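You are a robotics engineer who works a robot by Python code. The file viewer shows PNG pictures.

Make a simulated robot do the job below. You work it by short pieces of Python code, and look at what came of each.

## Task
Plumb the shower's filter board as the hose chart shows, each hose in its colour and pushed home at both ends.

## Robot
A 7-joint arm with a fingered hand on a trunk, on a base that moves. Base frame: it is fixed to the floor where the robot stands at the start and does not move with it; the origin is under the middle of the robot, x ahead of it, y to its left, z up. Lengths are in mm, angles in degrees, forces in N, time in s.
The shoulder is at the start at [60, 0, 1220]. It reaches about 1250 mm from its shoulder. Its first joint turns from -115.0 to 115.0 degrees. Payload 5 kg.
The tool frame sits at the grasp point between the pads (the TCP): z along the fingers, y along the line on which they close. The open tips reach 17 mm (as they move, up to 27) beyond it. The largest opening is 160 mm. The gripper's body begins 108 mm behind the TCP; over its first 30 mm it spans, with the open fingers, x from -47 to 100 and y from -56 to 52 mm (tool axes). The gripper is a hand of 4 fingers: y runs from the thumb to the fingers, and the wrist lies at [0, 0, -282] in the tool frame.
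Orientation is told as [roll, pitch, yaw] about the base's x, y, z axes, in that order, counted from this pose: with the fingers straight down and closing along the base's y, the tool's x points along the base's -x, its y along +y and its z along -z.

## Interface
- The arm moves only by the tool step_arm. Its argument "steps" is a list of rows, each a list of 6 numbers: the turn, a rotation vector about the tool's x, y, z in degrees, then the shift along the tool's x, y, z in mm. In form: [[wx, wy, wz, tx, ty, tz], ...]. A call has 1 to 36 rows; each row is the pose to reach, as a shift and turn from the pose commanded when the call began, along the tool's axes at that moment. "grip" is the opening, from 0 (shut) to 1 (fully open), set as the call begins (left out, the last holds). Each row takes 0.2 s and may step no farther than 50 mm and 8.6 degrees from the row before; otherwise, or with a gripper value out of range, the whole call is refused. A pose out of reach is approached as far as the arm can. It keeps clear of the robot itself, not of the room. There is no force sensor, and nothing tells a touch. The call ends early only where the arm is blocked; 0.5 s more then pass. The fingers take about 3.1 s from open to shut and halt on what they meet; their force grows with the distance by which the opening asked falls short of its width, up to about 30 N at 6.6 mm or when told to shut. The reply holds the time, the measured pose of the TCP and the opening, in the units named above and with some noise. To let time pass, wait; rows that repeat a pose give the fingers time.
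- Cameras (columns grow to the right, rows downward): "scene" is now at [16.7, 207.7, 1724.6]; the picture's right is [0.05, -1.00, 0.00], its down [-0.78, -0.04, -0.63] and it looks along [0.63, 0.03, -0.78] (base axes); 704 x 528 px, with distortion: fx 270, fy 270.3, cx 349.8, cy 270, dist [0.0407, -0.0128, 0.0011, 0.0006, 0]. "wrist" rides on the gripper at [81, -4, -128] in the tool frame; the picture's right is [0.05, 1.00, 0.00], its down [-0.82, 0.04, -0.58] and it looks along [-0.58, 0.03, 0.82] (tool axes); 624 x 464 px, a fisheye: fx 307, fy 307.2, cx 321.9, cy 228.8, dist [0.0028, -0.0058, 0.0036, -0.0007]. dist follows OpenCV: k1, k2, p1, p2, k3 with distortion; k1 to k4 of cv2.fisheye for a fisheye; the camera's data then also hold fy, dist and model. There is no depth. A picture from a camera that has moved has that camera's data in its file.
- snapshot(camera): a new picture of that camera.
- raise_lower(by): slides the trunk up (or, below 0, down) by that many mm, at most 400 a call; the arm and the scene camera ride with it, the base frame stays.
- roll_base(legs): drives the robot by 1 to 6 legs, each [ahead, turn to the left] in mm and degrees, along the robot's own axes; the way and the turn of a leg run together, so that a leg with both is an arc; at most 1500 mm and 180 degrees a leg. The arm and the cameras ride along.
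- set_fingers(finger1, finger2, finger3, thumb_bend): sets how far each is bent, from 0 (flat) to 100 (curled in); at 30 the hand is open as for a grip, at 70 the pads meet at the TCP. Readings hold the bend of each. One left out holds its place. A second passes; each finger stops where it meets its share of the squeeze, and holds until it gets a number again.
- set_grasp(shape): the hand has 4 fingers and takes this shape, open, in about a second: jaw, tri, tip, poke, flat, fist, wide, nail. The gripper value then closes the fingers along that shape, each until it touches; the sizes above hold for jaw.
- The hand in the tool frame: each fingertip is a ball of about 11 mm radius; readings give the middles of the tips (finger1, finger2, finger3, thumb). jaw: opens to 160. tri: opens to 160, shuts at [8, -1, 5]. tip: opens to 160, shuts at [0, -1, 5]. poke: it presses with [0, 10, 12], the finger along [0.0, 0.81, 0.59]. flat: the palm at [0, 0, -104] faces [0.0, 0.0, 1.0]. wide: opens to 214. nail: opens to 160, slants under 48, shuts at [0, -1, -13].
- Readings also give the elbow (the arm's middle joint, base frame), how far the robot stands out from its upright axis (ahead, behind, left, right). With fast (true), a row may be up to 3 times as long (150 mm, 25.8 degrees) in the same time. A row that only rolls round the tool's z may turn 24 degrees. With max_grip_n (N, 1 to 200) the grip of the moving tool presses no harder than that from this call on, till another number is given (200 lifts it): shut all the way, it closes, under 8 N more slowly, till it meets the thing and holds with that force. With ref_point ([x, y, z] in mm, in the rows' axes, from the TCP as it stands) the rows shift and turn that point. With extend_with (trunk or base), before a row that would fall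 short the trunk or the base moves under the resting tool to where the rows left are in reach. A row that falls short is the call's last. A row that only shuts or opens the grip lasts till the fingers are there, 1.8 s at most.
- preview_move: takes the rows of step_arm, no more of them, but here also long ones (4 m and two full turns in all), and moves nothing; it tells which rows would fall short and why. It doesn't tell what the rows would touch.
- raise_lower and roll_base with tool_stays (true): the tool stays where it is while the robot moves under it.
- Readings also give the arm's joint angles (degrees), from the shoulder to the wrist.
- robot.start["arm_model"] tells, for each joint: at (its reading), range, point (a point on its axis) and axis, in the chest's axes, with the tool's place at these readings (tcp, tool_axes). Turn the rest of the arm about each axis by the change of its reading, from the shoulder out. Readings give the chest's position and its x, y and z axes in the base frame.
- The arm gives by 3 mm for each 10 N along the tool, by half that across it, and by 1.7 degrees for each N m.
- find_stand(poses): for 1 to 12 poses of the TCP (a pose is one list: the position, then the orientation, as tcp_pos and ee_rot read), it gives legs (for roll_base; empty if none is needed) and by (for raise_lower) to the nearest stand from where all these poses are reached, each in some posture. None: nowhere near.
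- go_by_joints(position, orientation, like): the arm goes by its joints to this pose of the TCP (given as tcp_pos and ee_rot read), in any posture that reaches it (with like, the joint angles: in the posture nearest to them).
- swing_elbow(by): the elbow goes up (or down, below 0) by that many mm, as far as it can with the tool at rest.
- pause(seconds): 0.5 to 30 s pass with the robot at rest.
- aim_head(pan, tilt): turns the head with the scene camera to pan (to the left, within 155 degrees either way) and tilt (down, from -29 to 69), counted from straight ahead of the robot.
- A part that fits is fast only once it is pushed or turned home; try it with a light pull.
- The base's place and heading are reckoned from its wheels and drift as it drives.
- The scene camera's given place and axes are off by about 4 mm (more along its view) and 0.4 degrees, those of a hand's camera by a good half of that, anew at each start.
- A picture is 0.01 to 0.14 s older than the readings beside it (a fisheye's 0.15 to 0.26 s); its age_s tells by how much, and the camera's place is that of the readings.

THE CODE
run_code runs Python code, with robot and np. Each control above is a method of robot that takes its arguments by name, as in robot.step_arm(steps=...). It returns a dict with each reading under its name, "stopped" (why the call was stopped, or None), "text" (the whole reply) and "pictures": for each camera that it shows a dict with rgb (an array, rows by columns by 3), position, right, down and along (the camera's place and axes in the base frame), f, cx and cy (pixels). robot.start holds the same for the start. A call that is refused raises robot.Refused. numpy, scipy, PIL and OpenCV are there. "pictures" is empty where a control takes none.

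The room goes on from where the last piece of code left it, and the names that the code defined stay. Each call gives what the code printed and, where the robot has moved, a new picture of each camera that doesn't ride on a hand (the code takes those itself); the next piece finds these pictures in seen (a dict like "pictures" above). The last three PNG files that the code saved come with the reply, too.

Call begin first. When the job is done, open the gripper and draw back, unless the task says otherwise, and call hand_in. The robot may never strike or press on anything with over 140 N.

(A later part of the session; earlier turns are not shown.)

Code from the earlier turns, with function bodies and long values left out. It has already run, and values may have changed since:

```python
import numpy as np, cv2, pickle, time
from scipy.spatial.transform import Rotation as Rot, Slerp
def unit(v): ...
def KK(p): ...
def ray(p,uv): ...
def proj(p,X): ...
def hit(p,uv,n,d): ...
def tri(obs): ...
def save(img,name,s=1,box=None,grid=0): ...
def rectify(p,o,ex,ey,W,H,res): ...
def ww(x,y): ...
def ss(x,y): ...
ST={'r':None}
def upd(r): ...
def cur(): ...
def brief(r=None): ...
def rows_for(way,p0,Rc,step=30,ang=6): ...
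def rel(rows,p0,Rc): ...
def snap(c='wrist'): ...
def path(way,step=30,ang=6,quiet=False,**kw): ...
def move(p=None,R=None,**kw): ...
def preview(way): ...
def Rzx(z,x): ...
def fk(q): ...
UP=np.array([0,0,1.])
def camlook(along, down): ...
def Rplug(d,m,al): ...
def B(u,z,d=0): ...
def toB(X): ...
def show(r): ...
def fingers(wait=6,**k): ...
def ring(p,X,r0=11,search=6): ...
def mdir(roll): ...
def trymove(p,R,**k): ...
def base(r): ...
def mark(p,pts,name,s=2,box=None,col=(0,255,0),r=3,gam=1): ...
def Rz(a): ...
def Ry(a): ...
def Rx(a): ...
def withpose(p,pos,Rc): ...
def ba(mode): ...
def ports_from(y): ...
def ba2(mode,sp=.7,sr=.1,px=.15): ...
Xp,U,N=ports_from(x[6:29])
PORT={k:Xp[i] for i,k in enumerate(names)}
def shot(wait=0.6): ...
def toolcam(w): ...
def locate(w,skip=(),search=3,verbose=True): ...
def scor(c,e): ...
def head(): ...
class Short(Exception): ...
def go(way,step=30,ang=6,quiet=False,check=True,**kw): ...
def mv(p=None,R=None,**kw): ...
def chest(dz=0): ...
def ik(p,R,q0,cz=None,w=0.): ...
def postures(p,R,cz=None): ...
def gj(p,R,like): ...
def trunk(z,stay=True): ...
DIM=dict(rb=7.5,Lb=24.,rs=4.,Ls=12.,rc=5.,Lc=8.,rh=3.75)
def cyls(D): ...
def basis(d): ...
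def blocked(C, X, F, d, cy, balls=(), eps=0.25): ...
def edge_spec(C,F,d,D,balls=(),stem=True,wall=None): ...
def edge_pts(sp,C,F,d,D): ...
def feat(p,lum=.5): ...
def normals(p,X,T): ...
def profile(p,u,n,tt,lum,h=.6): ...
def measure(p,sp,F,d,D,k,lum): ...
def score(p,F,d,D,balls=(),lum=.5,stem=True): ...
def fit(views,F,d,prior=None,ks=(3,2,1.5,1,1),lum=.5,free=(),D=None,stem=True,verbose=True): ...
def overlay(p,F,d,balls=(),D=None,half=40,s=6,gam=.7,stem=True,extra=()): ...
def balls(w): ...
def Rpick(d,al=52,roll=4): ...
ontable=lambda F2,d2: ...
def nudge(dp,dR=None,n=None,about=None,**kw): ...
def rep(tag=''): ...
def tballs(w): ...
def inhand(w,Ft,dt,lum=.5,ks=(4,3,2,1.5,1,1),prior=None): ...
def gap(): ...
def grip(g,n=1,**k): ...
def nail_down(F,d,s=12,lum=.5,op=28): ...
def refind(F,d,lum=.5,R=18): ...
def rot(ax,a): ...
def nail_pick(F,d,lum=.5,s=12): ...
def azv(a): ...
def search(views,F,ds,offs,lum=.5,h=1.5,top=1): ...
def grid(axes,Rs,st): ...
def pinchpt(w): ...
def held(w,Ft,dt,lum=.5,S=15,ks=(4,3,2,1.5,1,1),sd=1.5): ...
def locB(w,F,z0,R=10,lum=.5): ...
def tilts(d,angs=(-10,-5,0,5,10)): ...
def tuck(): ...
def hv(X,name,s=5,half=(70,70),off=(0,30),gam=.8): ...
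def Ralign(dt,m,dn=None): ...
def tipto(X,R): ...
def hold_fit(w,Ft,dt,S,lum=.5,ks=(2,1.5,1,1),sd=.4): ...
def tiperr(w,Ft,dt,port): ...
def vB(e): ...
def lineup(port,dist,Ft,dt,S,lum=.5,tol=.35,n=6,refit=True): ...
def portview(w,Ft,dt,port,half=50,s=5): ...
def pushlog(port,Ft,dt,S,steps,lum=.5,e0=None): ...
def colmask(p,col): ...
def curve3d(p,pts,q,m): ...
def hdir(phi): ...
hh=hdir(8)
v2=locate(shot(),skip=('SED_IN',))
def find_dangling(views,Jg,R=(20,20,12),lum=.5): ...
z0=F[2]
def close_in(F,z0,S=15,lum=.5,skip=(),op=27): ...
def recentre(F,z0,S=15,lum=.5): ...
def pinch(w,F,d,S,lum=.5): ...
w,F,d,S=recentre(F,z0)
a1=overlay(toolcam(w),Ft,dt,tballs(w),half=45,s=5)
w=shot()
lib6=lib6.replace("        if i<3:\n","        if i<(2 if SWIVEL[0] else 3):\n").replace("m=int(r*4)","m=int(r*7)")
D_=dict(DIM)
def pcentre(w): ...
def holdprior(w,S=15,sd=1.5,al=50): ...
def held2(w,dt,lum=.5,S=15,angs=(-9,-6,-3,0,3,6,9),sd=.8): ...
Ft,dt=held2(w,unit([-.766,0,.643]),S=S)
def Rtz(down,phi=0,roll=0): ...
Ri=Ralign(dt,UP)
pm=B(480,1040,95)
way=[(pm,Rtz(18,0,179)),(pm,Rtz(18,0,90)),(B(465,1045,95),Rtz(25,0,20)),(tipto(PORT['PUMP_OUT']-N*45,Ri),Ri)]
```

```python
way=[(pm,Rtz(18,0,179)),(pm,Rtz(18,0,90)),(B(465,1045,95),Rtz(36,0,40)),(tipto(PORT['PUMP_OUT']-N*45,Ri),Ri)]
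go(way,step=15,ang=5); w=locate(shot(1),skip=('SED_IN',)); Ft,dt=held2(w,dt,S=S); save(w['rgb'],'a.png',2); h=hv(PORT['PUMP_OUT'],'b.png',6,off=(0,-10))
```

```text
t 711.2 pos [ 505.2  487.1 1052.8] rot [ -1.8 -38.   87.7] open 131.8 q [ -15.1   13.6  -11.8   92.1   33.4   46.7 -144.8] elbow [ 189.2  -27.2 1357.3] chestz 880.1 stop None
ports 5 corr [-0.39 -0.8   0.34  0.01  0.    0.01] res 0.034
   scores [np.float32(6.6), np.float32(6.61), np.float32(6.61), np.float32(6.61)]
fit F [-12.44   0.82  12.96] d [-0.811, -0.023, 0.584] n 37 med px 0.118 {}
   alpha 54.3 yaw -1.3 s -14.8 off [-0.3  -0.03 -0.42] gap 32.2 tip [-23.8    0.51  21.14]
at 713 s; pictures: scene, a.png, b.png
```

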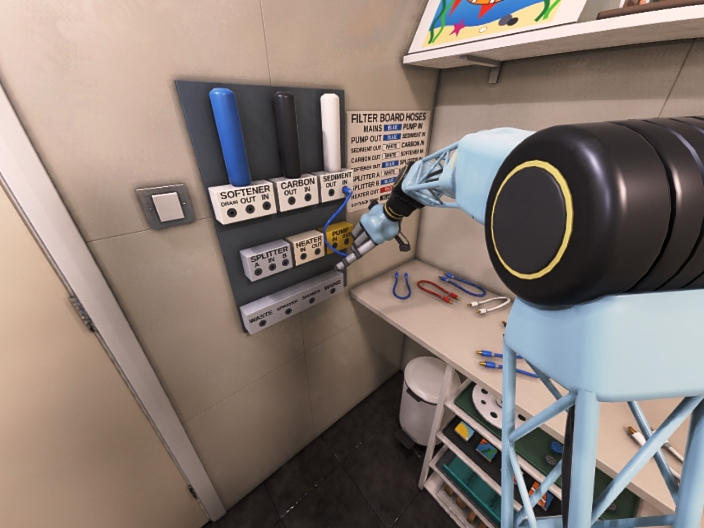

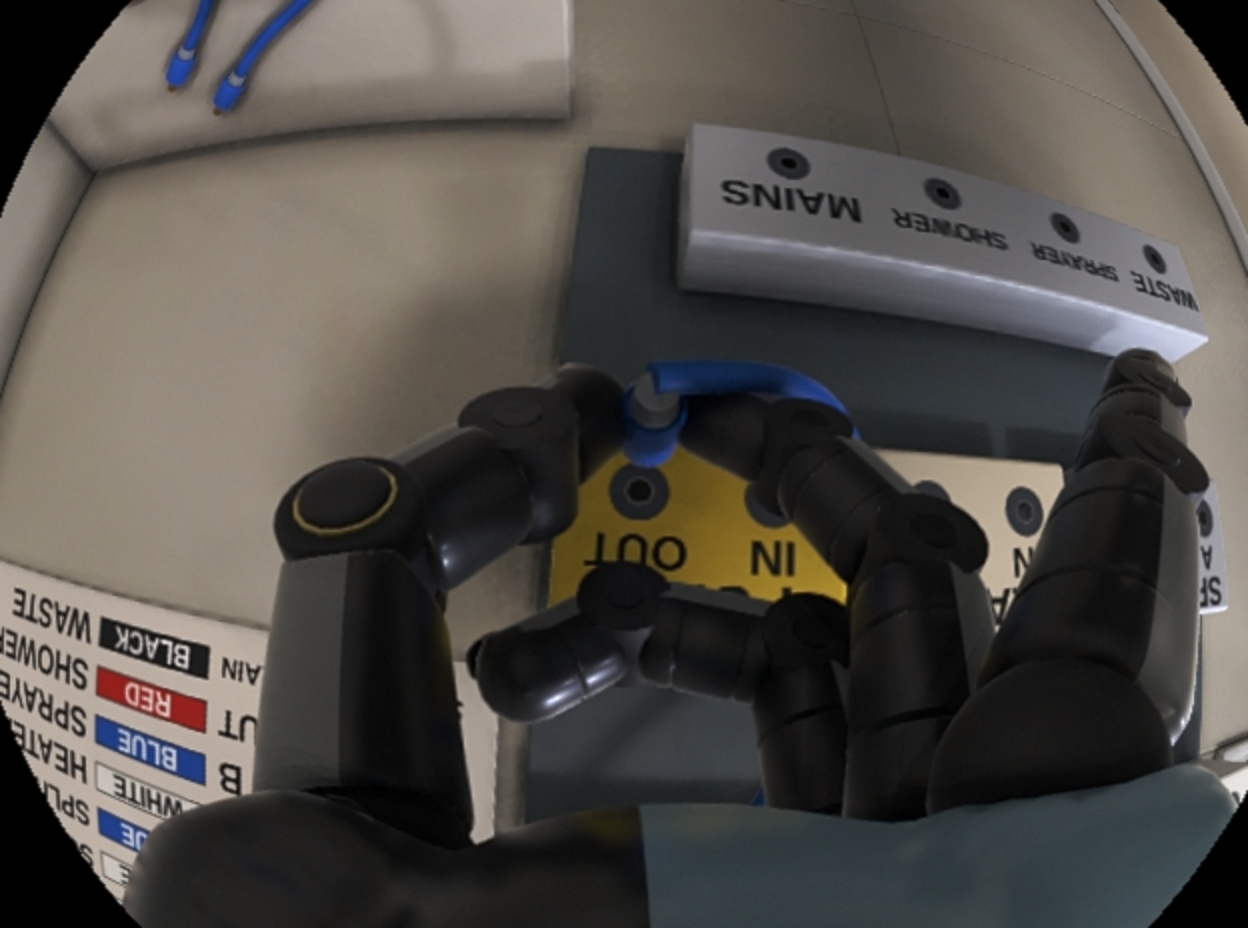

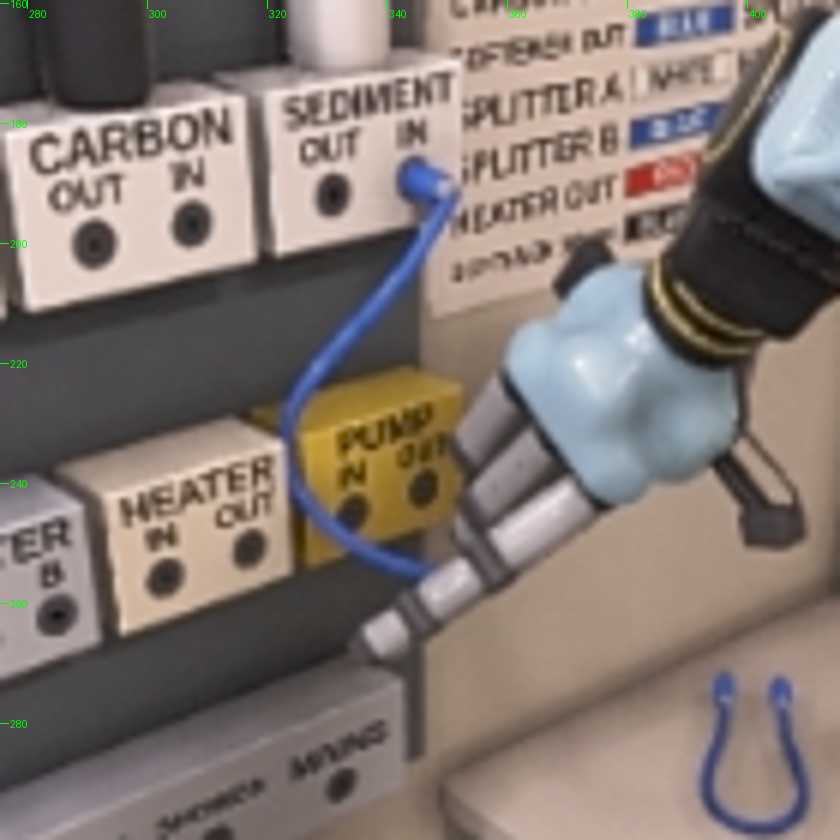

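```python
DONE=['SED_IN']
def lineup(port,dist,Ft,dt,S,lum=.5,tol=.4,n=7,aim=(0,0),tilt=0.):
    for i in range(n):
        w=locate(shot(),skip=[port]+DONE,verbose=False)
        Ft,dt=hold_fit(w,Ft,dt,S,lum,ks=(1.5,1,1)); e,an=tiperr(w,Ft,dt,port); print('  tip',e,'ang',an,'ports',w.get('nports'),'gap %.1f'%gap())
        e=e-np.r_[aim,0]
        if np.hypot(e[0],e[1])<tol and abs(e[2]-dist)<1.3 and (np.abs(an).max()<1.5 or dist<8): break
        if i==n-1: break
        dR=None
        if np.abs(an).max()>=1.0 and dist>8: dR=Rot.align_vectors([N],[w['R']@dt])[0].as_matrix()
        nudge(vB([-e[0],-e[1],dist-e[2]]),dR,about=Ft+14*dt)
    return w,Ft,dt,e
def pushhome(port,Ft,dt,S,e0,lum=.5,maxlag=6.):
    ims=[]; cmd=0; F0,d0=Ft.copy(),dt.copy(); dep=e0; ok=False
    def look():
        nonlocal Ft,dt
        w=locate(shot(),skip=[port]+DONE,verbose=False)
        Ft,dt=hold_fit(w,Ft,dt,S,lum,ks=(1.5,1,1)); e,an=tiperr(w,Ft,dt,port); e1,_=tiperr(w,F0,d0,port)
        lag=cmd-(e0-e1[2])
        print('  cmd %.1f lag %.1f'%(cmd,lag),'hand',e1,'seen',e,'ang',an,'gap %.1f'%gap(),'np',w.get('nports'))
        ims.append(portview(w,Ft,dt,port,half=45,s=3.3)); return w,e1[2],lag,an
    for i in range(12):
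        s_=3. if dep>-8 else 2.
        nudge(N*s_); cmd+=s_; w,dep,lag,an=look()
        if dep>-5 and (lag>2.8 or np.abs(an).max()>5): print('  not entering'); break
        if lag>maxlag or dep<-17: ok=dep<-12; break
    if ok:
        back=lag+2.2; nudge(-N*back,n=2); cmd-=back; w,dep2,lag2,an=look()
        ok=abs(dep2-dep)<1.5; print('  pull test:','fast' if ok else 'MOVED',round(dep2-dep,2))
        nudge(-N*lag2*.8)
    while len(ims)%4: ims.append(ims[0]*0)
    save(np.vstack([np.hstack(ims[i:i+4]) for i in range(0,len(ims),4)]),'a.png')
    return ok,w,Ft,dt,lag
w,Ft,dt,e=lineup('PUMP_OUT',14,Ft,dt,S,tol=1.)
w,Ft,dt,e=lineup('PUMP_OUT',3,Ft,dt,S,aim=(0,.4))
ok,w,Ft,dt,lag=pushhome('PUMP_OUT',Ft,dt,S,e[2]); print(ok)
```

```text
tip [ 0.69  0.53 43.61] ang [0.12 2.73] ports 5 gap 32.2
  tip [ 0.65  0.1  16.01] ang [-0.43 -0.37] ports 4 gap 32.2
  tip [ 0.06  0.05 14.4 ] ang [-0.31 -0.47] ports 4 gap 32.2
  tip [-0.23  0.09 13.94] ang [-0.21 -0.34] ports 4 gap 32.2
  tip [ 0.05 -0.7   2.92] ang [-0.58 -0.78] ports 5 gap 32.2
  tip [0.39 0.13 3.03] ang [-0.6  -0.97] ports 5 gap 32.2
  tip [-0.54  0.13  3.24] ang [-0.53 -0.92] ports 5 gap 32.2
  tip [-0.47  0.73  3.26] ang [-0.92 -1.39] ports 5 gap 32.2
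  tip [-0.02  0.55  1.94] ang [-0.89 -1.33] ports 5 gap 32.2
  cmd 3.0 lag 0.2 hand [ 0.12  0.39 -0.85] seen [ 0.35  0.73 -0.85] ang [-0.62 -0.84] gap 32.2 np 6
  cmd 6.0 lag -0.1 hand [-0.51  0.31 -4.11] seen [-0.46  0.6  -4.11] ang [-0.98 -0.84] gap 32.2 np 5
  cmd 9.0 lag 1.3 hand [-0.22  0.23 -5.72] seen [-0.55  0.6  -5.69] ang [-1.49 -0.74] gap 32.2 np 5
  cmd 12.0 lag 1.0 hand [-0.31  0.37 -9.07] seen [-0.57  0.35 -9.04] ang [-1.43 -1.51] gap 32.2 np 5
  cmd 14.0 lag 2.5 hand [-0.16  0.21 -9.59] seen [-0.57  0.42 -9.54] ang [-1.61 -0.88] gap 32.2 np 5
  cmd 16.0 lag 4.0 hand [ -0.12   0.28 -10.04] seen [ -0.62   0.33 -10.02] ang [-1.69 -1.29] gap 32.2 np 4
  cmd 18.0 lag 4.9 hand [ -0.11  -0.01 -11.16] seen [ -0.83   0.25 -11.1 ] ang [-1.87 -0.8 ] gap 32.2 np 5
  cmd 20.0 lag 6.4 hand [  0.     0.05 -11.63] seen [ -0.89   0.18 -11.53] ang [-2.12 -1.27] gap 32.2 np 5
False
at 731 s; pictures: scene, a.png
```

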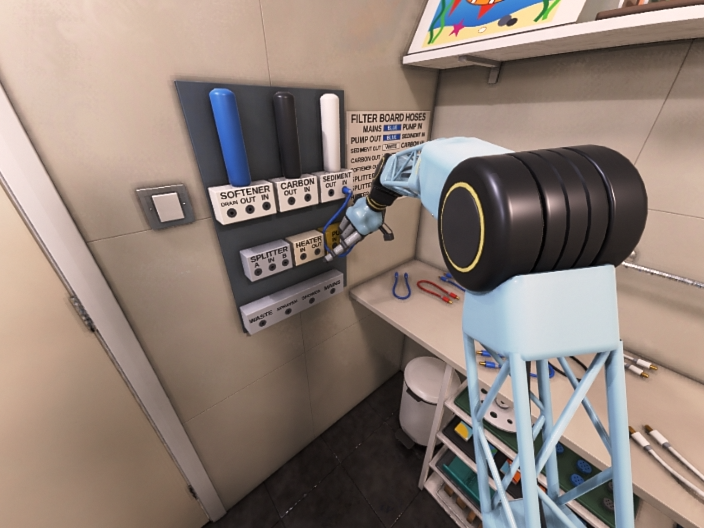

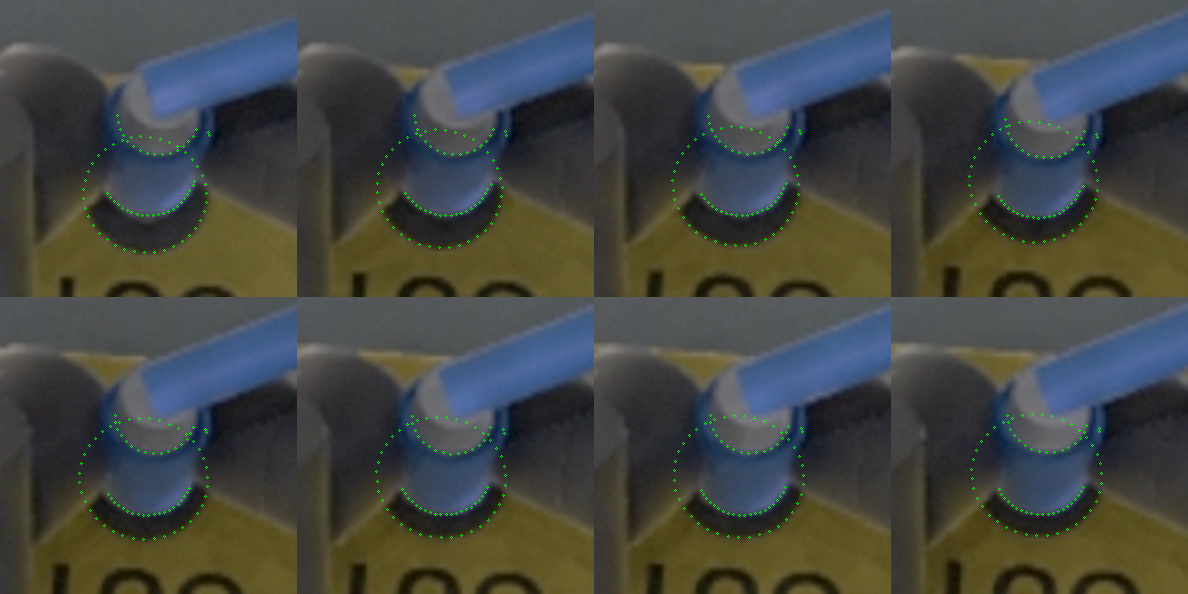

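```python
show(ST['r']); tw=w['tips']@w['R'].T+w['tcp']; print(toB(tw)-toB(PORT['PUMP_OUT']))
print('knuckle',toB(w['tcp']+w['R']@np.array([-41,-3,-26.]))-toB(PORT['PUMP_OUT']))
save((255*(w['rgb']/255.)**.55).astype(np.uint8),'b.png',4,(200,150,480,380))
```

```text
fingers 131.3 [0.0, 68.0, 100.0, 67.0] [[30.3, 126.8, -16.3], [-0.1, 15.9, 6.0], [-30.5, -24.8, -51.7], [-0.1, -16.2, 3.2]]
[[-123.71   -2.3    58.41]
 [ -14.14   -0.9    17.03]
 [  25.42   64.68   23.68]
 [  17.94    2.08   17.55]]
knuckle [ 3.18 49.11  1.12]
at 731 s; pictures: b.png
```

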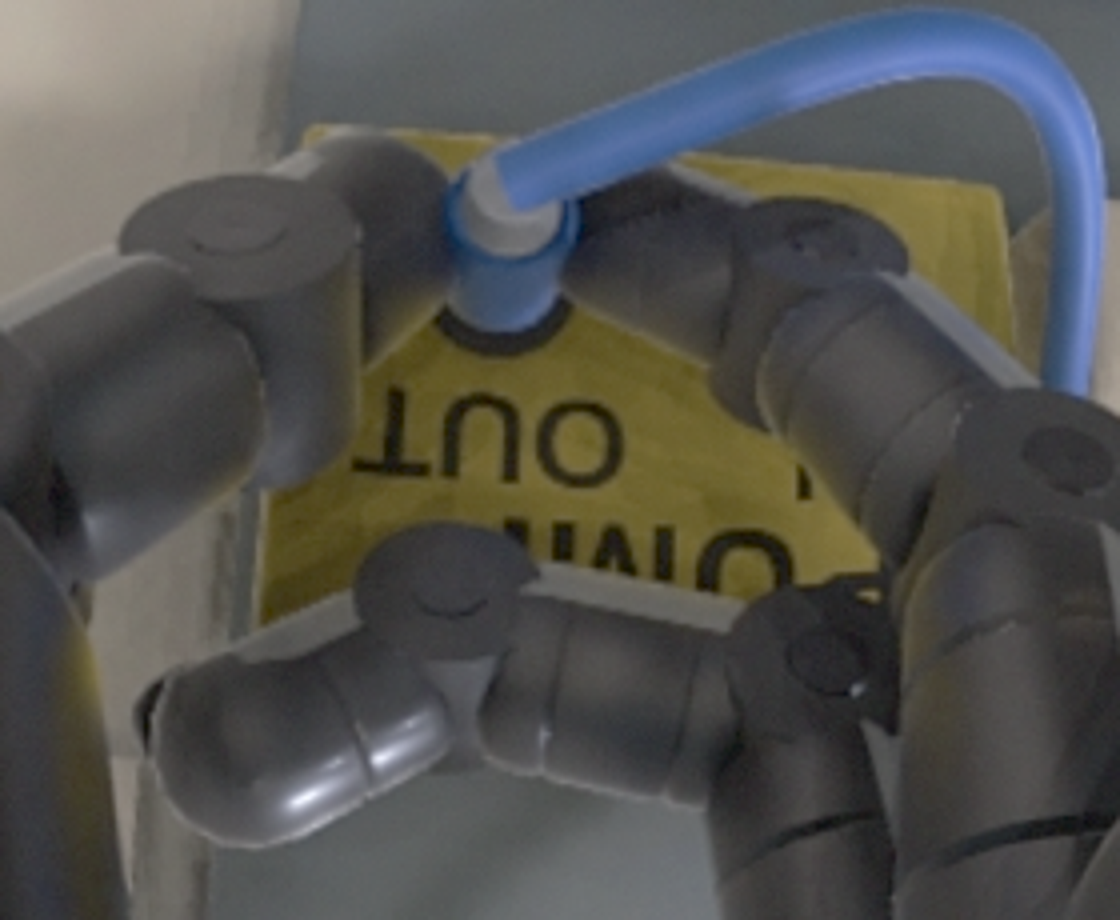

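```python
nudge(-N*6,n=2); w=locate(shot(),skip=['PUMP_OUT']+DONE,verbose=False); print(tiperr(w,Ft,dt,'PUMP_OUT'))
ax=w['R'][:,1]; dR=rot(ax,-6)
if (dR@w['R'][:,2])@N<w['R'][:,2]@N: dR=rot(ax,6)
nudge([0,0,0],dR,about=pcentre(w))
w=locate(shot(),skip=['PUMP_OUT']+DONE,verbose=False); Ft,dt=held2(w,w['R'].T@N,S=S); e,an=tiperr(w,Ft,dt,'PUMP_OUT'); print(e,an)
ok,w,Ft,dt,lag=pushhome('PUMP_OUT',Ft,dt,S,e[2]); print(ok)
```

```text
(array([ -1.13,   0.14, -10.87]), array([-2.05, -1.05]))
   scores [np.float32(5.88), np.float32(5.88), np.float32(5.88), np.float32(5.88)]
fit F [-11.73   1.37  13.6 ] d [-0.764, -0.005, 0.645] n 37 med px 0.122 {}
   alpha 49.9 yaw -0.3 s -14.6 off [-0.46  0.26 -0.54] gap 32.2 tip [-22.43   1.3   22.63]
[ -0.39   0.74 -10.73] [-1.36  0.81]
  cmd 2.0 lag 1.7 hand [ -0.21   0.53 -11.01] seen [ -0.36   0.73 -11.23] ang [-1.65  1.35] gap 32.2 np 5
  cmd 4.0 lag 3.1 hand [ -0.26   0.65 -11.67] seen [ -0.47   0.65 -11.9 ] ang [-1.91  1.02] gap 32.2 np 5
  cmd 6.0 lag 2.8 hand [ -0.42   0.75 -13.91] seen [ -0.48   0.64 -14.16] ang [-1.49  0.92] gap 32.2 np 5
  cmd 8.0 lag 4.1 hand [ -0.24   0.43 -14.58] seen [ -0.42   0.75 -14.79] ang [-1.51  1.73] gap 32.2 np 5
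  cmd 10.0 lag 5.8 hand [ -0.07   0.35 -14.88] seen [ -0.37   0.64 -15.09] ang [-1.4   1.34] gap 32.2 np 5
  cmd 12.0 lag 7.7 hand [ -0.08   0.35 -15.07] seen [ -0.43   0.57 -15.28] ang [-1.55  1.08] gap 32.2 np 5
  cmd 2.1 lag -1.2 hand [ -0.72   0.44 -14.06] seen [ -0.39   0.81 -13.92] ang [-2.09  1.73] gap 31.8 np 5
  pull test: fast 1.0
True
at 742 s; pictures: scene, a.png
```

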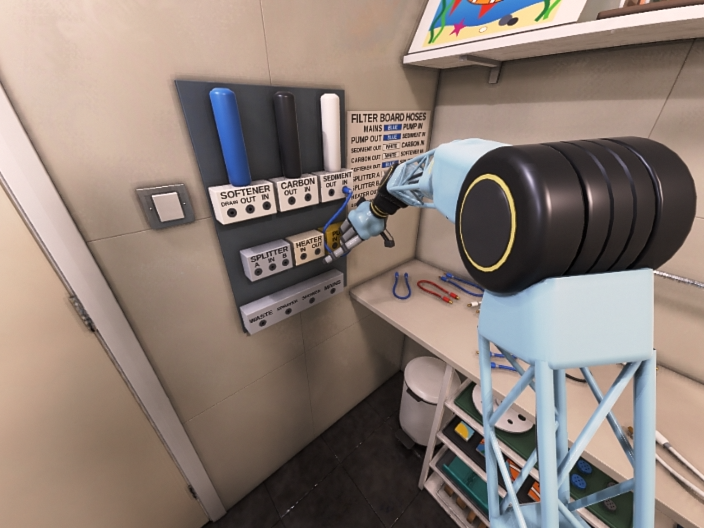

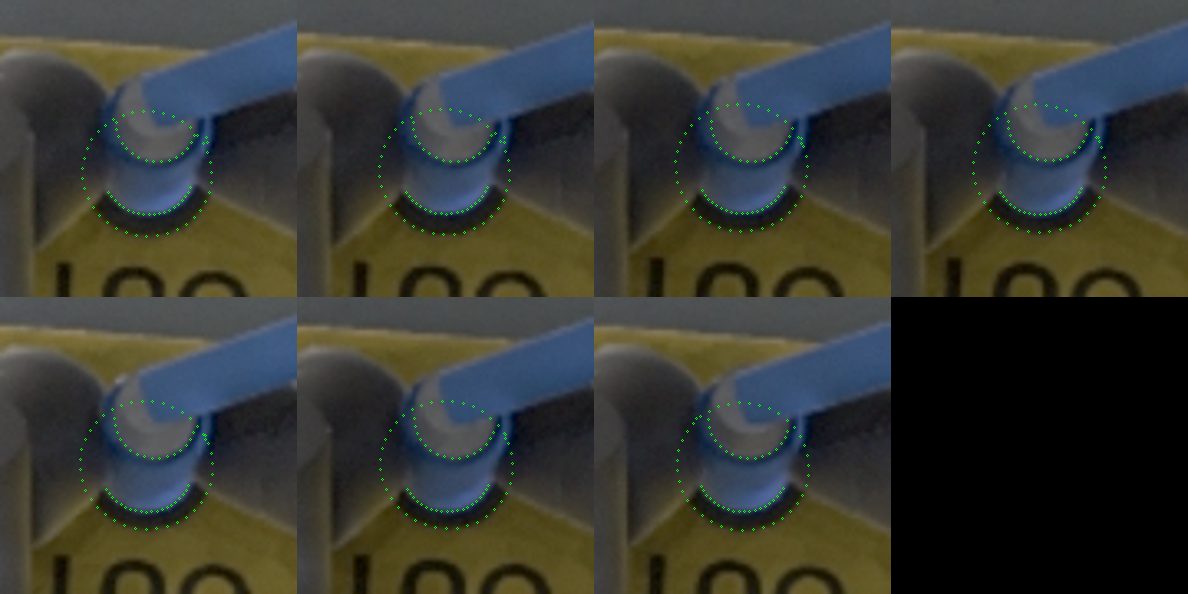

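```python
def release(port,lum=.5,b=62):
    fingers(finger2=b,thumb_bend=b)
    w=locate(shot(),skip=[port]+DONE,verbose=False)
    Fp,dp,_=fit([(w,balls(w))],PORT[port],N,stem=False,lum=lum,ks=(1.5,1,1),prior=lambda F,d:np.r_[(F-PORT[port])@U/.15,(F-PORT[port])[2]/.15,d@U*60,d[2]*60],verbose=False)
    print('seated front face',toB(Fp)-toB(PORT[port]),'ang',np.degrees([dp@U,dp[2]]))
    im=overlay(w,PORT[port],N,balls(w),half=40,s=6,stem=False,gam=.6)
    if port not in DONE: DONE.append(port)
    return im
save(release('PUMP_OUT'),'a.png')
nudge(-w['R'][:,2]*25-N*15,n=5)
mv(B(400,1150,140),Rtz(40),step=15); w=locate(shot(1),skip=DONE); save((255*(w['rgb']/255.)**.7).astype(np.uint8),'c.png',1.5,grid=50); h=hv(PORT['PUMP_OUT'],'b.png',6,off=(0,-10))
```

```text
seated front face [ 0.17  0.28 -0.53] ang [-2.89  0.53]
t 748.4 pos [ 436.2  426.1 1150.1] rot [  0.6 -50.1  85.3] open 144.3 q [ -11.5   -1.5   -7.2  102.9   41.7   42.9 -148.2] elbow [ 119.9 -140.9 1383.8] chestz 880.3 stop None
ports 9 corr [-0.67  0.28  0.11 -0.03  0.04  0.01] res 0.027
at 749 s; pictures: scene, a.png, c.png, b.png
```

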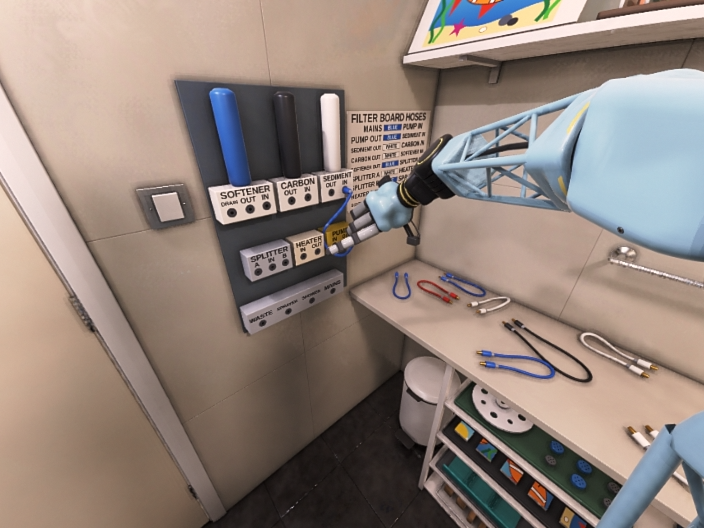

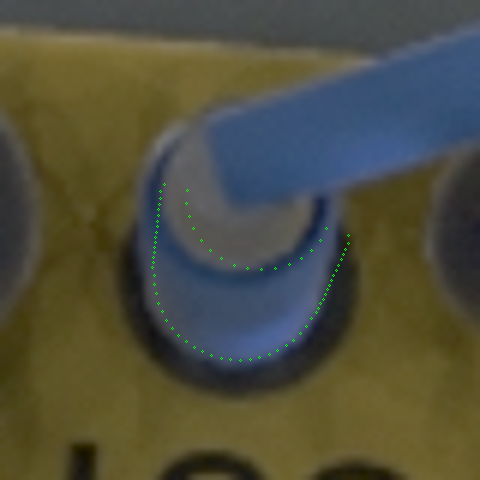

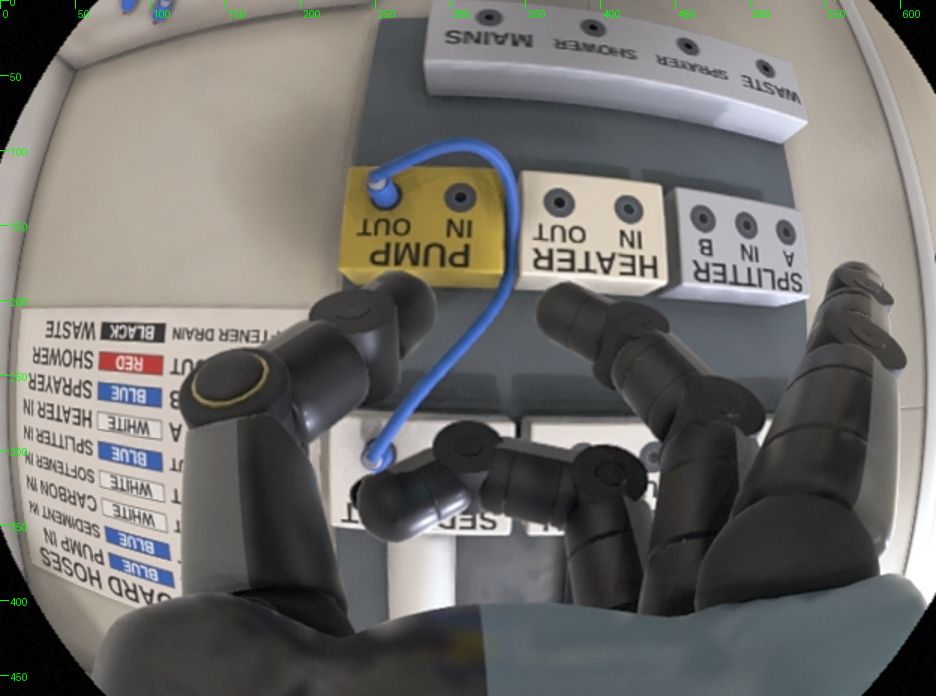

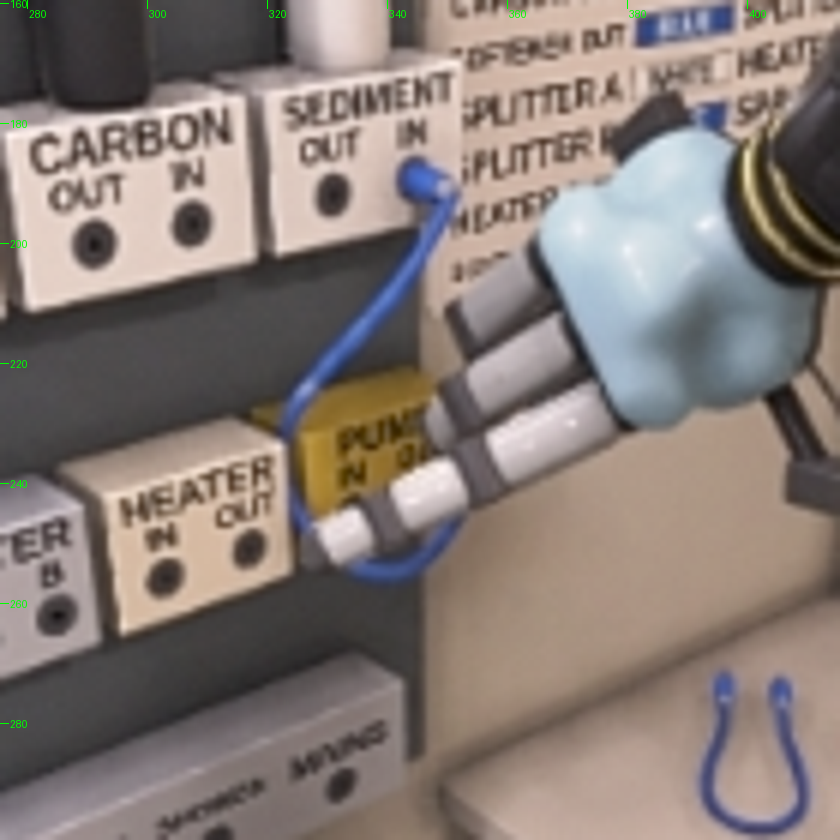

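```python
import os
h=head(); save(h['rgb'],'a.png',2)
w=shot(); save(w['rgb'],'b.png',1.6)
brief(); show(ST['r'])
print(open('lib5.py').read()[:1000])
```

```text
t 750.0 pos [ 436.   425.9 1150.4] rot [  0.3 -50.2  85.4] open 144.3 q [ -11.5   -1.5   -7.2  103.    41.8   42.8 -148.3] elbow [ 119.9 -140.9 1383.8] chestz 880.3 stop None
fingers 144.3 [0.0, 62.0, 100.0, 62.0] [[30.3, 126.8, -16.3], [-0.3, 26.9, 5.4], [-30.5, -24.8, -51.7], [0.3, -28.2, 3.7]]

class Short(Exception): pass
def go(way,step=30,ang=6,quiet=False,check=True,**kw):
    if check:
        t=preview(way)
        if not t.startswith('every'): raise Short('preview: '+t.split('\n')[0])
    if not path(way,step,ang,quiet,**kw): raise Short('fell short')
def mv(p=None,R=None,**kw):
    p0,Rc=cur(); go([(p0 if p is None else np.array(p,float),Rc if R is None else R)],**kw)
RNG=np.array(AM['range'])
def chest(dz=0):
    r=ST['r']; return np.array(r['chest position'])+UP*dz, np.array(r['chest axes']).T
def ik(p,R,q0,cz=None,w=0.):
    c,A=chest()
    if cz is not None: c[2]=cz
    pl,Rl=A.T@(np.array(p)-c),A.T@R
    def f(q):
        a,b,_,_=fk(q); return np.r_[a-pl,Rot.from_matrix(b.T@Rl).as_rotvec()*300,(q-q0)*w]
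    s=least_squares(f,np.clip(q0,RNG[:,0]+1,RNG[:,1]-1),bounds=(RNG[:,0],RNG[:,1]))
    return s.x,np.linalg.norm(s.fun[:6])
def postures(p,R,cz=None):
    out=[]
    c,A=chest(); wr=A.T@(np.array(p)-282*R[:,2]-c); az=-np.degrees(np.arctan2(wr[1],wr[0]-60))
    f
at 750 s; pictures: scene, a.png, b.png
```

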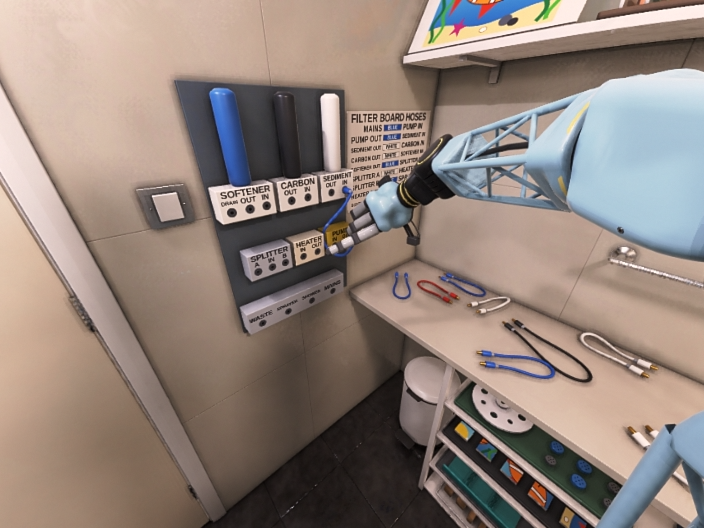

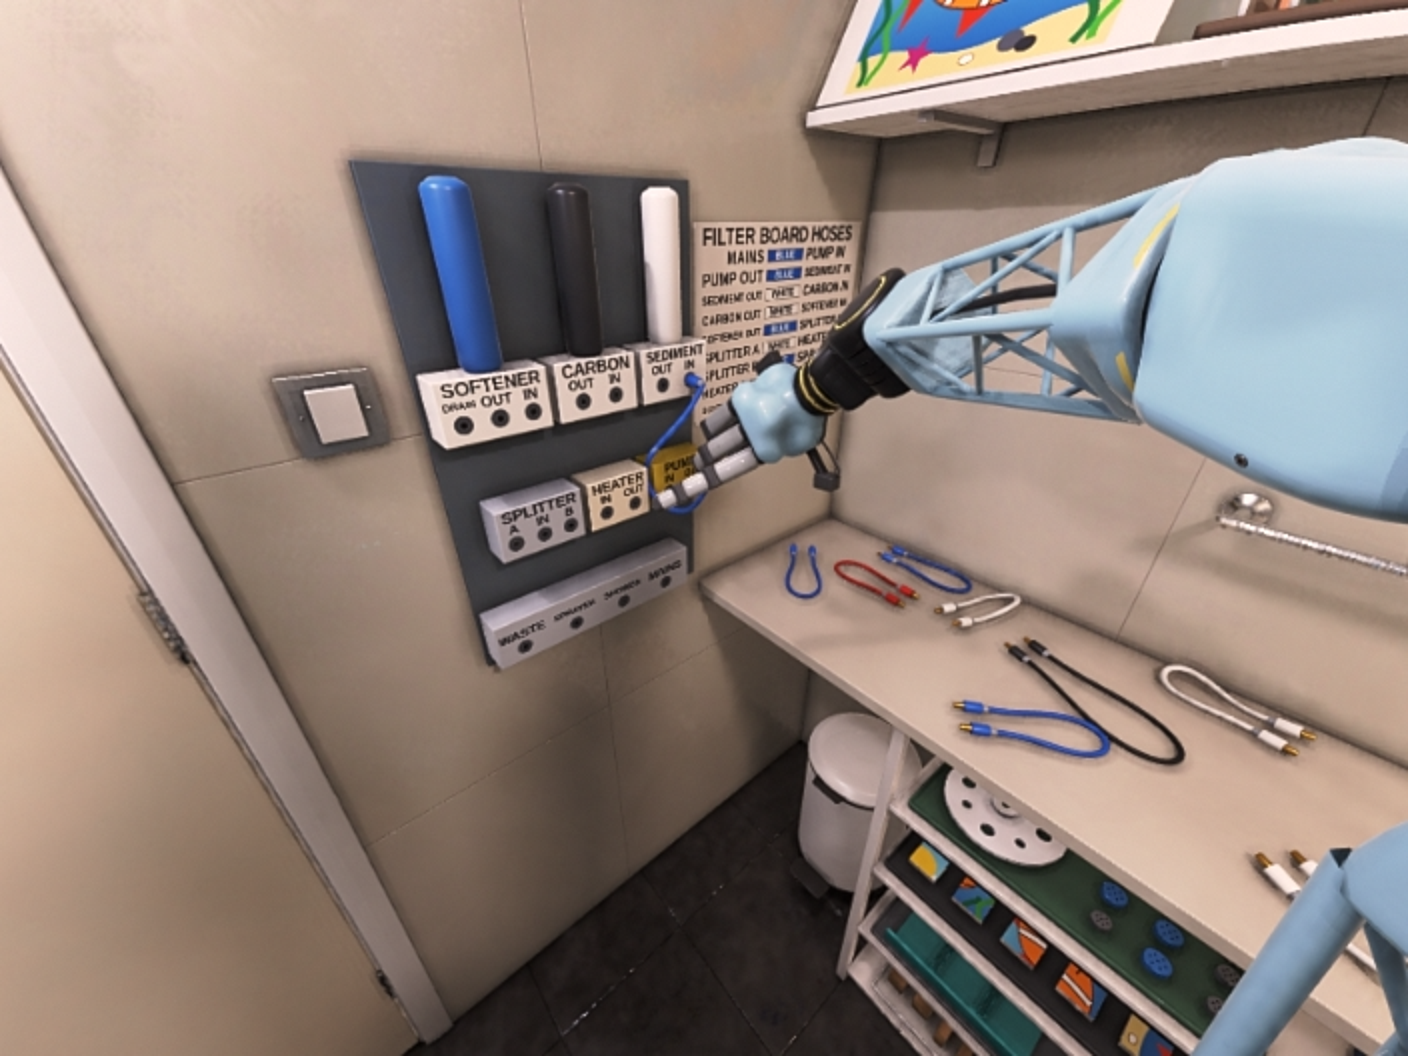

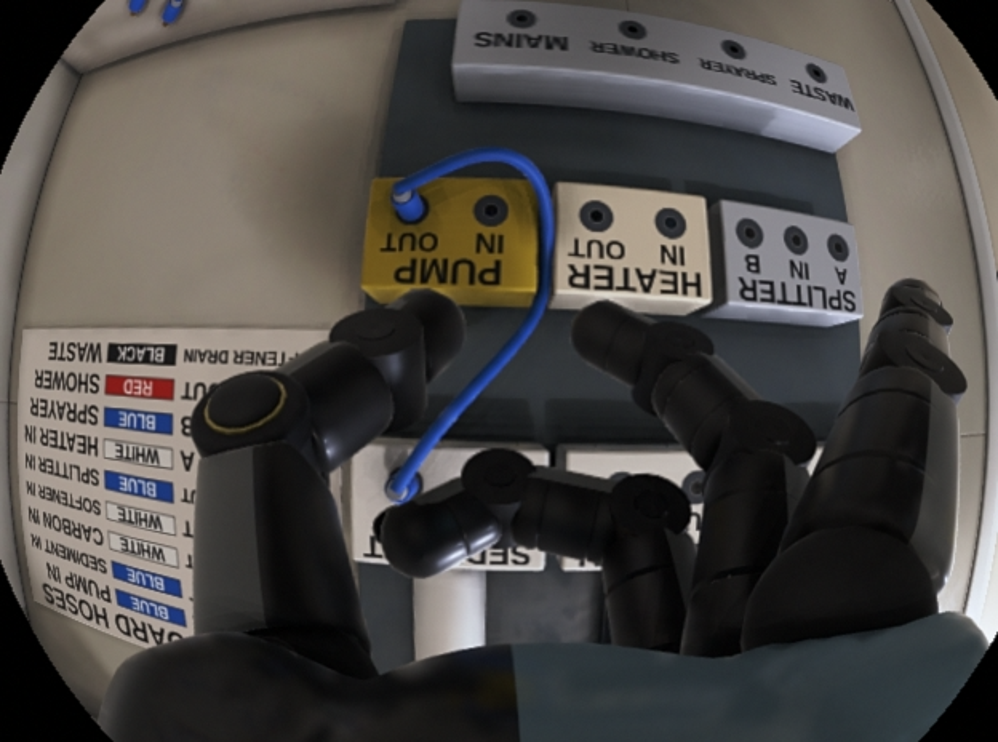

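```python
w=locate(shot(),skip=DONE)
m=colmask(h,'blue')
curve3d(w,[(340,140),(341,162),(336,187),(325,209),(310,227),(294,245),(275,267)],h,m)
for dn in (15,25):
    R_=Rtz(dn,10)
    print(dn,preview([(B(410,1145,60),R_),(B(410,1145,-5),R_),(B(440,1145,60),R_),(B(500,1145,40),R_)])[:200])
```

```text
ports 9 corr [-0.65  0.27  0.14 -0.03  0.04  0.01] res 0.026
(340, 140) [array([ 379., 1057.,   -3.])]
(341, 162) []
(336, 187) []
(325, 209) [array([ 392., 1128.,   -5.])]
(310, 227) [array([ 406., 1147.,    9.])]
(294, 245) [array([ 420., 1164.,   17.])]
(275, 267) [array([ 436., 1184.,   22.])]
15 would fall short: row 1, 2, 3, 4 (row 1: joint 7 at its end (1 is at the shoulder); short by 45.0 mm and 14.0 degrees; another posture of the arm reaches the last pose; with extend_with the robot look
25 would fall short: row 1, 2, 3, 4 (row 1: joint 7 at its end (1 is at the shoulder); short by 23.0 mm and 5.0 degrees; another posture of the arm reaches the last pose; with extend_with the robot looks
at 751 s; pictures: scene
```

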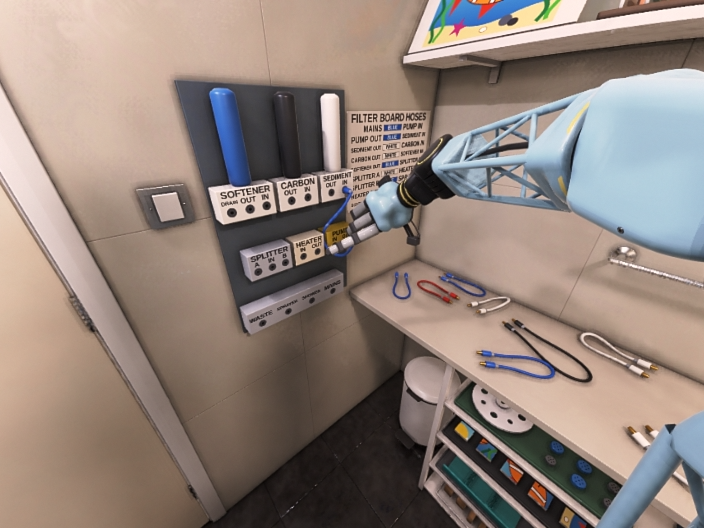

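```python
pm=B(405,1150,130)
R_=Rtz(20,8,179)
go([(pm,Rtz(30,0,90)),(B(405,1150,90),R_)])
fingers(finger2=57,thumb_bend=57); show(ST['r'])
w2=locate(shot(),skip=DONE); save(w2['rgb'],'a.png',1.6)
curve3d(w,[(340,140),(341,162),(336,187),(325,209),(310,227),(294,245),(275,267)],w2,colmask(w2,'blue'))
```

```text
t 757.8 pos [ 443.6  477.9 1149.7] rot [  2.5  70.1 -84.1] open 144.3 q [ -8.2   3.4  -7.4 108.4  83.9  44.2 -12.1] elbow [ 147.4 -105.3 1377. ] chestz 880.3 stop None
fingers 155.7 [0.0, 56.0, 100.0, 56.0] [[30.3, 126.8, -16.3], [-0.2, 38.7, 6.0], [-30.5, -24.8, -51.7], [-1.0, -41.6, 3.6]]
ports 6 corr [-0.99 -1.34 -0.21 -0.01 -0.01  0.03] res 0.074
(340, 140) [array([ 382., 1067.,   23.]), array([ 382., 1069.,   30.])]
(341, 162) [array([ 376., 1074.,  -23.]), array([ 378., 1079.,   -5.]), array([ 379., 1083.,    7.]), array([ 380., 1085.,   14.]), array([ 380., 1087.,   20.])]
(336, 187) [array([ 381., 1102.,  -21.]), array([ 383., 1108.,    7.]), array([ 384., 1110.,   16.]), array([ 385., 1113.,   28.]), array([ 387., 1118.,   54.]), array([ 388., 1122.,   71.])]
(325, 209) [array([ 393., 1128.,   -2.]), array([ 397., 1143.,   97.])]
(310, 227) [array([ 406., 1147.,    8.]), array([ 406., 1156.,  116.])]
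(294, 245) [array([ 420., 1164.,   18.]), array([ 414., 1167.,  124.])]
(275, 267) [array([ 435., 1184.,   27.]), array([ 424., 1179.,  127.])]
at 760 s; pictures: scene, a.png
```

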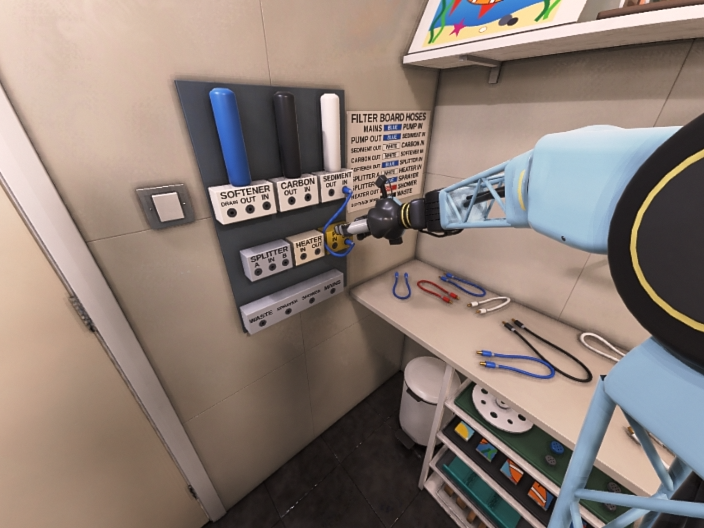

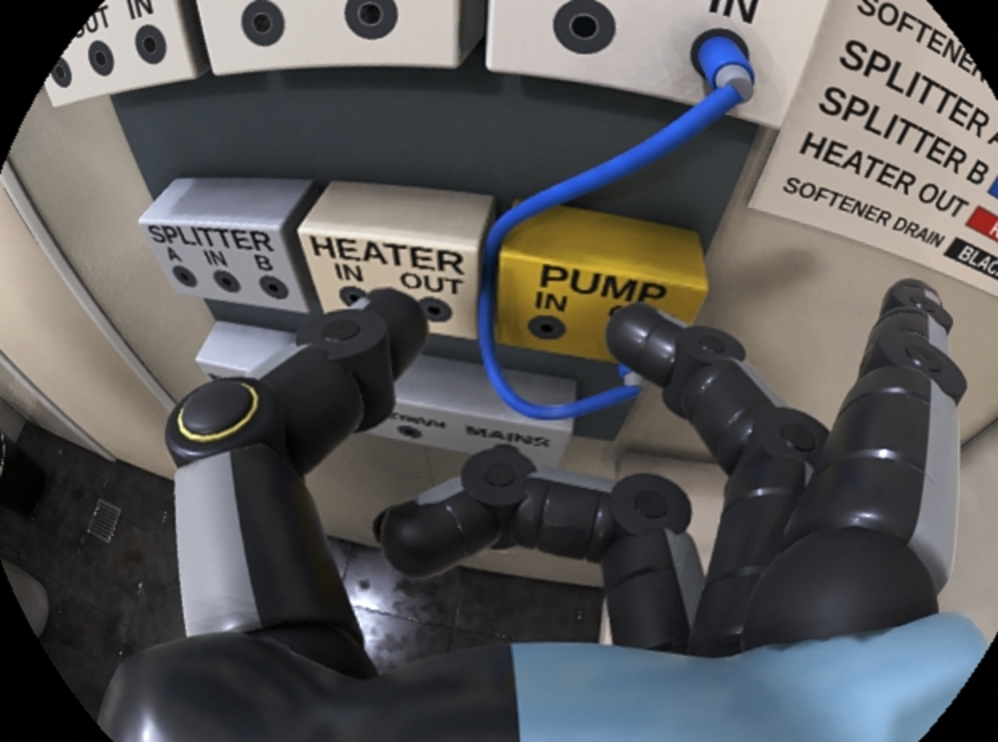

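```python
go([(B(410,1150,45),R_),(B(408,1143,-12),R_)],step=12)
w=shot(); save(w['rgb'],'a.png',1.3)
fingers(finger2=71,thumb_bend=71); show(ST['r'])
w=shot(); save(w['rgb'],'b.png',1.3)
```

```text
t 762.2 pos [ 454.6  574.3 1142.1] rot [  2.7  70.  -83.5] open 155.8 q [-14.4  13.   -9.3  97.4  84.6  41.1  -9.2] elbow [ 184.7  -31.9 1359.2] chestz 880.6 stop None
fingers 121.2 [0.0, 70.0, 100.0, 71.0] [[30.3, 126.8, -16.3], [0.3, 11.2, 5.5], [-30.5, -24.8, -51.7], [0.0, -5.3, -4.8]]
at 768 s; pictures: scene, a.png, b.png
```

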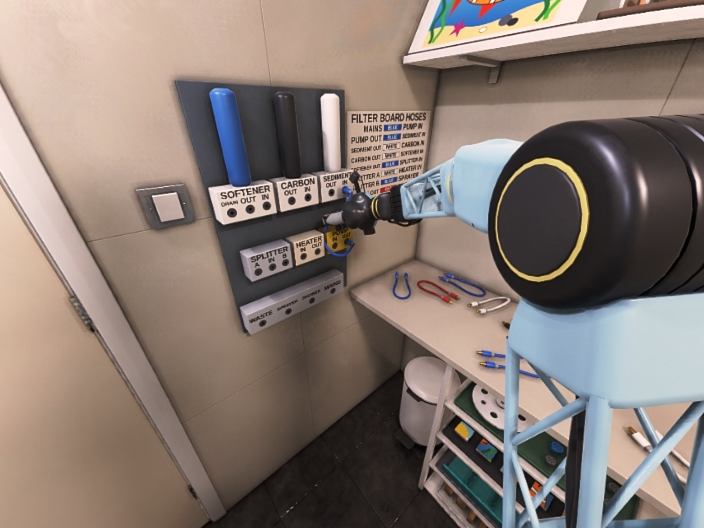

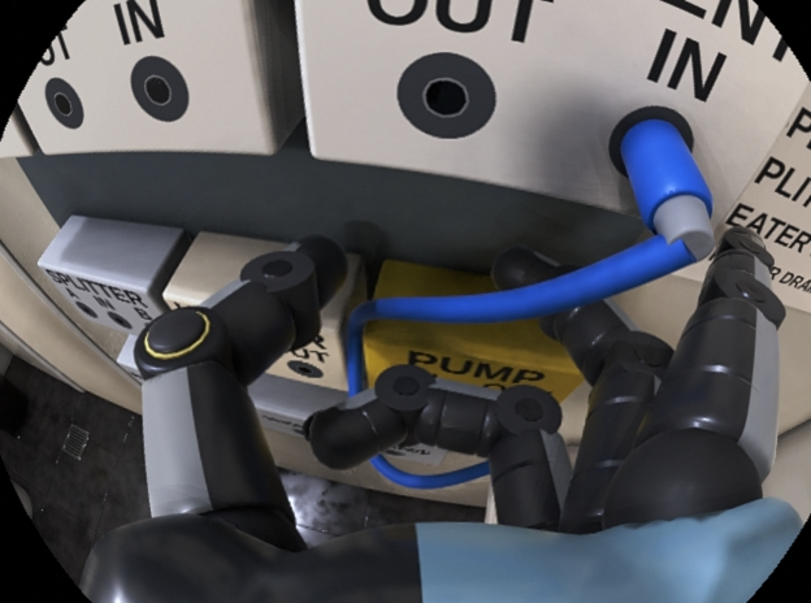

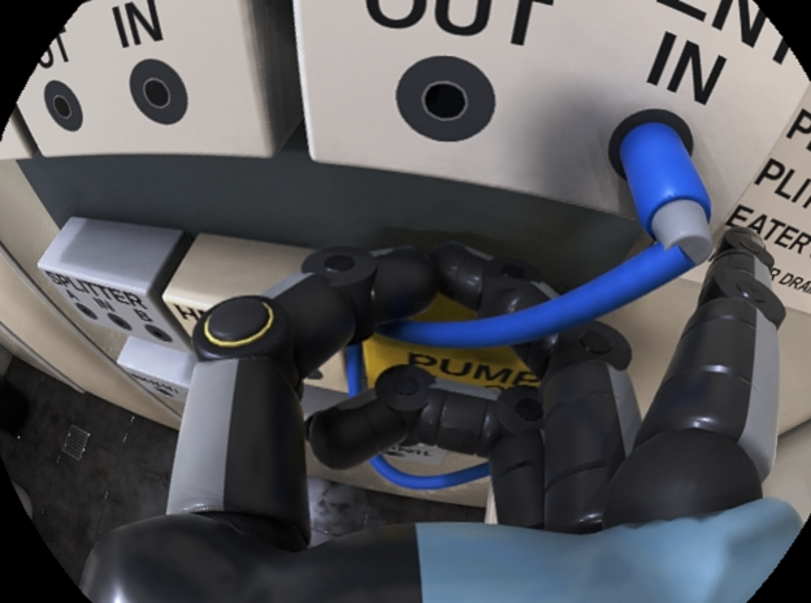

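```python
arc=lambda th,r=56,z=1143:B(461+r*np.cos(np.radians(th)),z,32-17+r*np.sin(np.radians(th)))
go([(arc(t),R_) for t in (190,175,160)],step=8)
w=shot(); save(w['rgb'],'a.png',1.1)
fingers(finger3=20); show(ST['r'])
go([(arc(t),R_) for t in (145,130,115,100)],step=8)
w=shot(); save(w['rgb'],'b.png',1.1)
hv(PORT['PUMP_IN'],'c.png',5,off=(10,-10));
```

```text
t 769.1 pos [ 453.8  533.7 1140.9] rot [  2.6  70.  -83.6] open 120.4 q [-12.9   9.3  -9.9 102.4  85.2  42.9 -11.5] elbow [ 173.3  -62.2 1368.8] chestz 880.6 stop None
fingers 126.7 [0.0, 70.0, 28.0, 71.0] [[30.3, 126.8, -16.3], [0.3, 10.1, 5.5], [-29.9, 93.4, 3.4], [0.6, -11.3, 3.2]]
t 776.8 pos [ 492.1  490.1 1143.8] rot [  2.6  69.9 -83.7] open 126.6 q [ -9.    9.  -12.1 102.5  83.6  48.5 -12.1] elbow [ 176.5  -67.2 1367.2] chestz 880.6 stop None
at 777 s; pictures: scene, a.png, b.png, c.png
```

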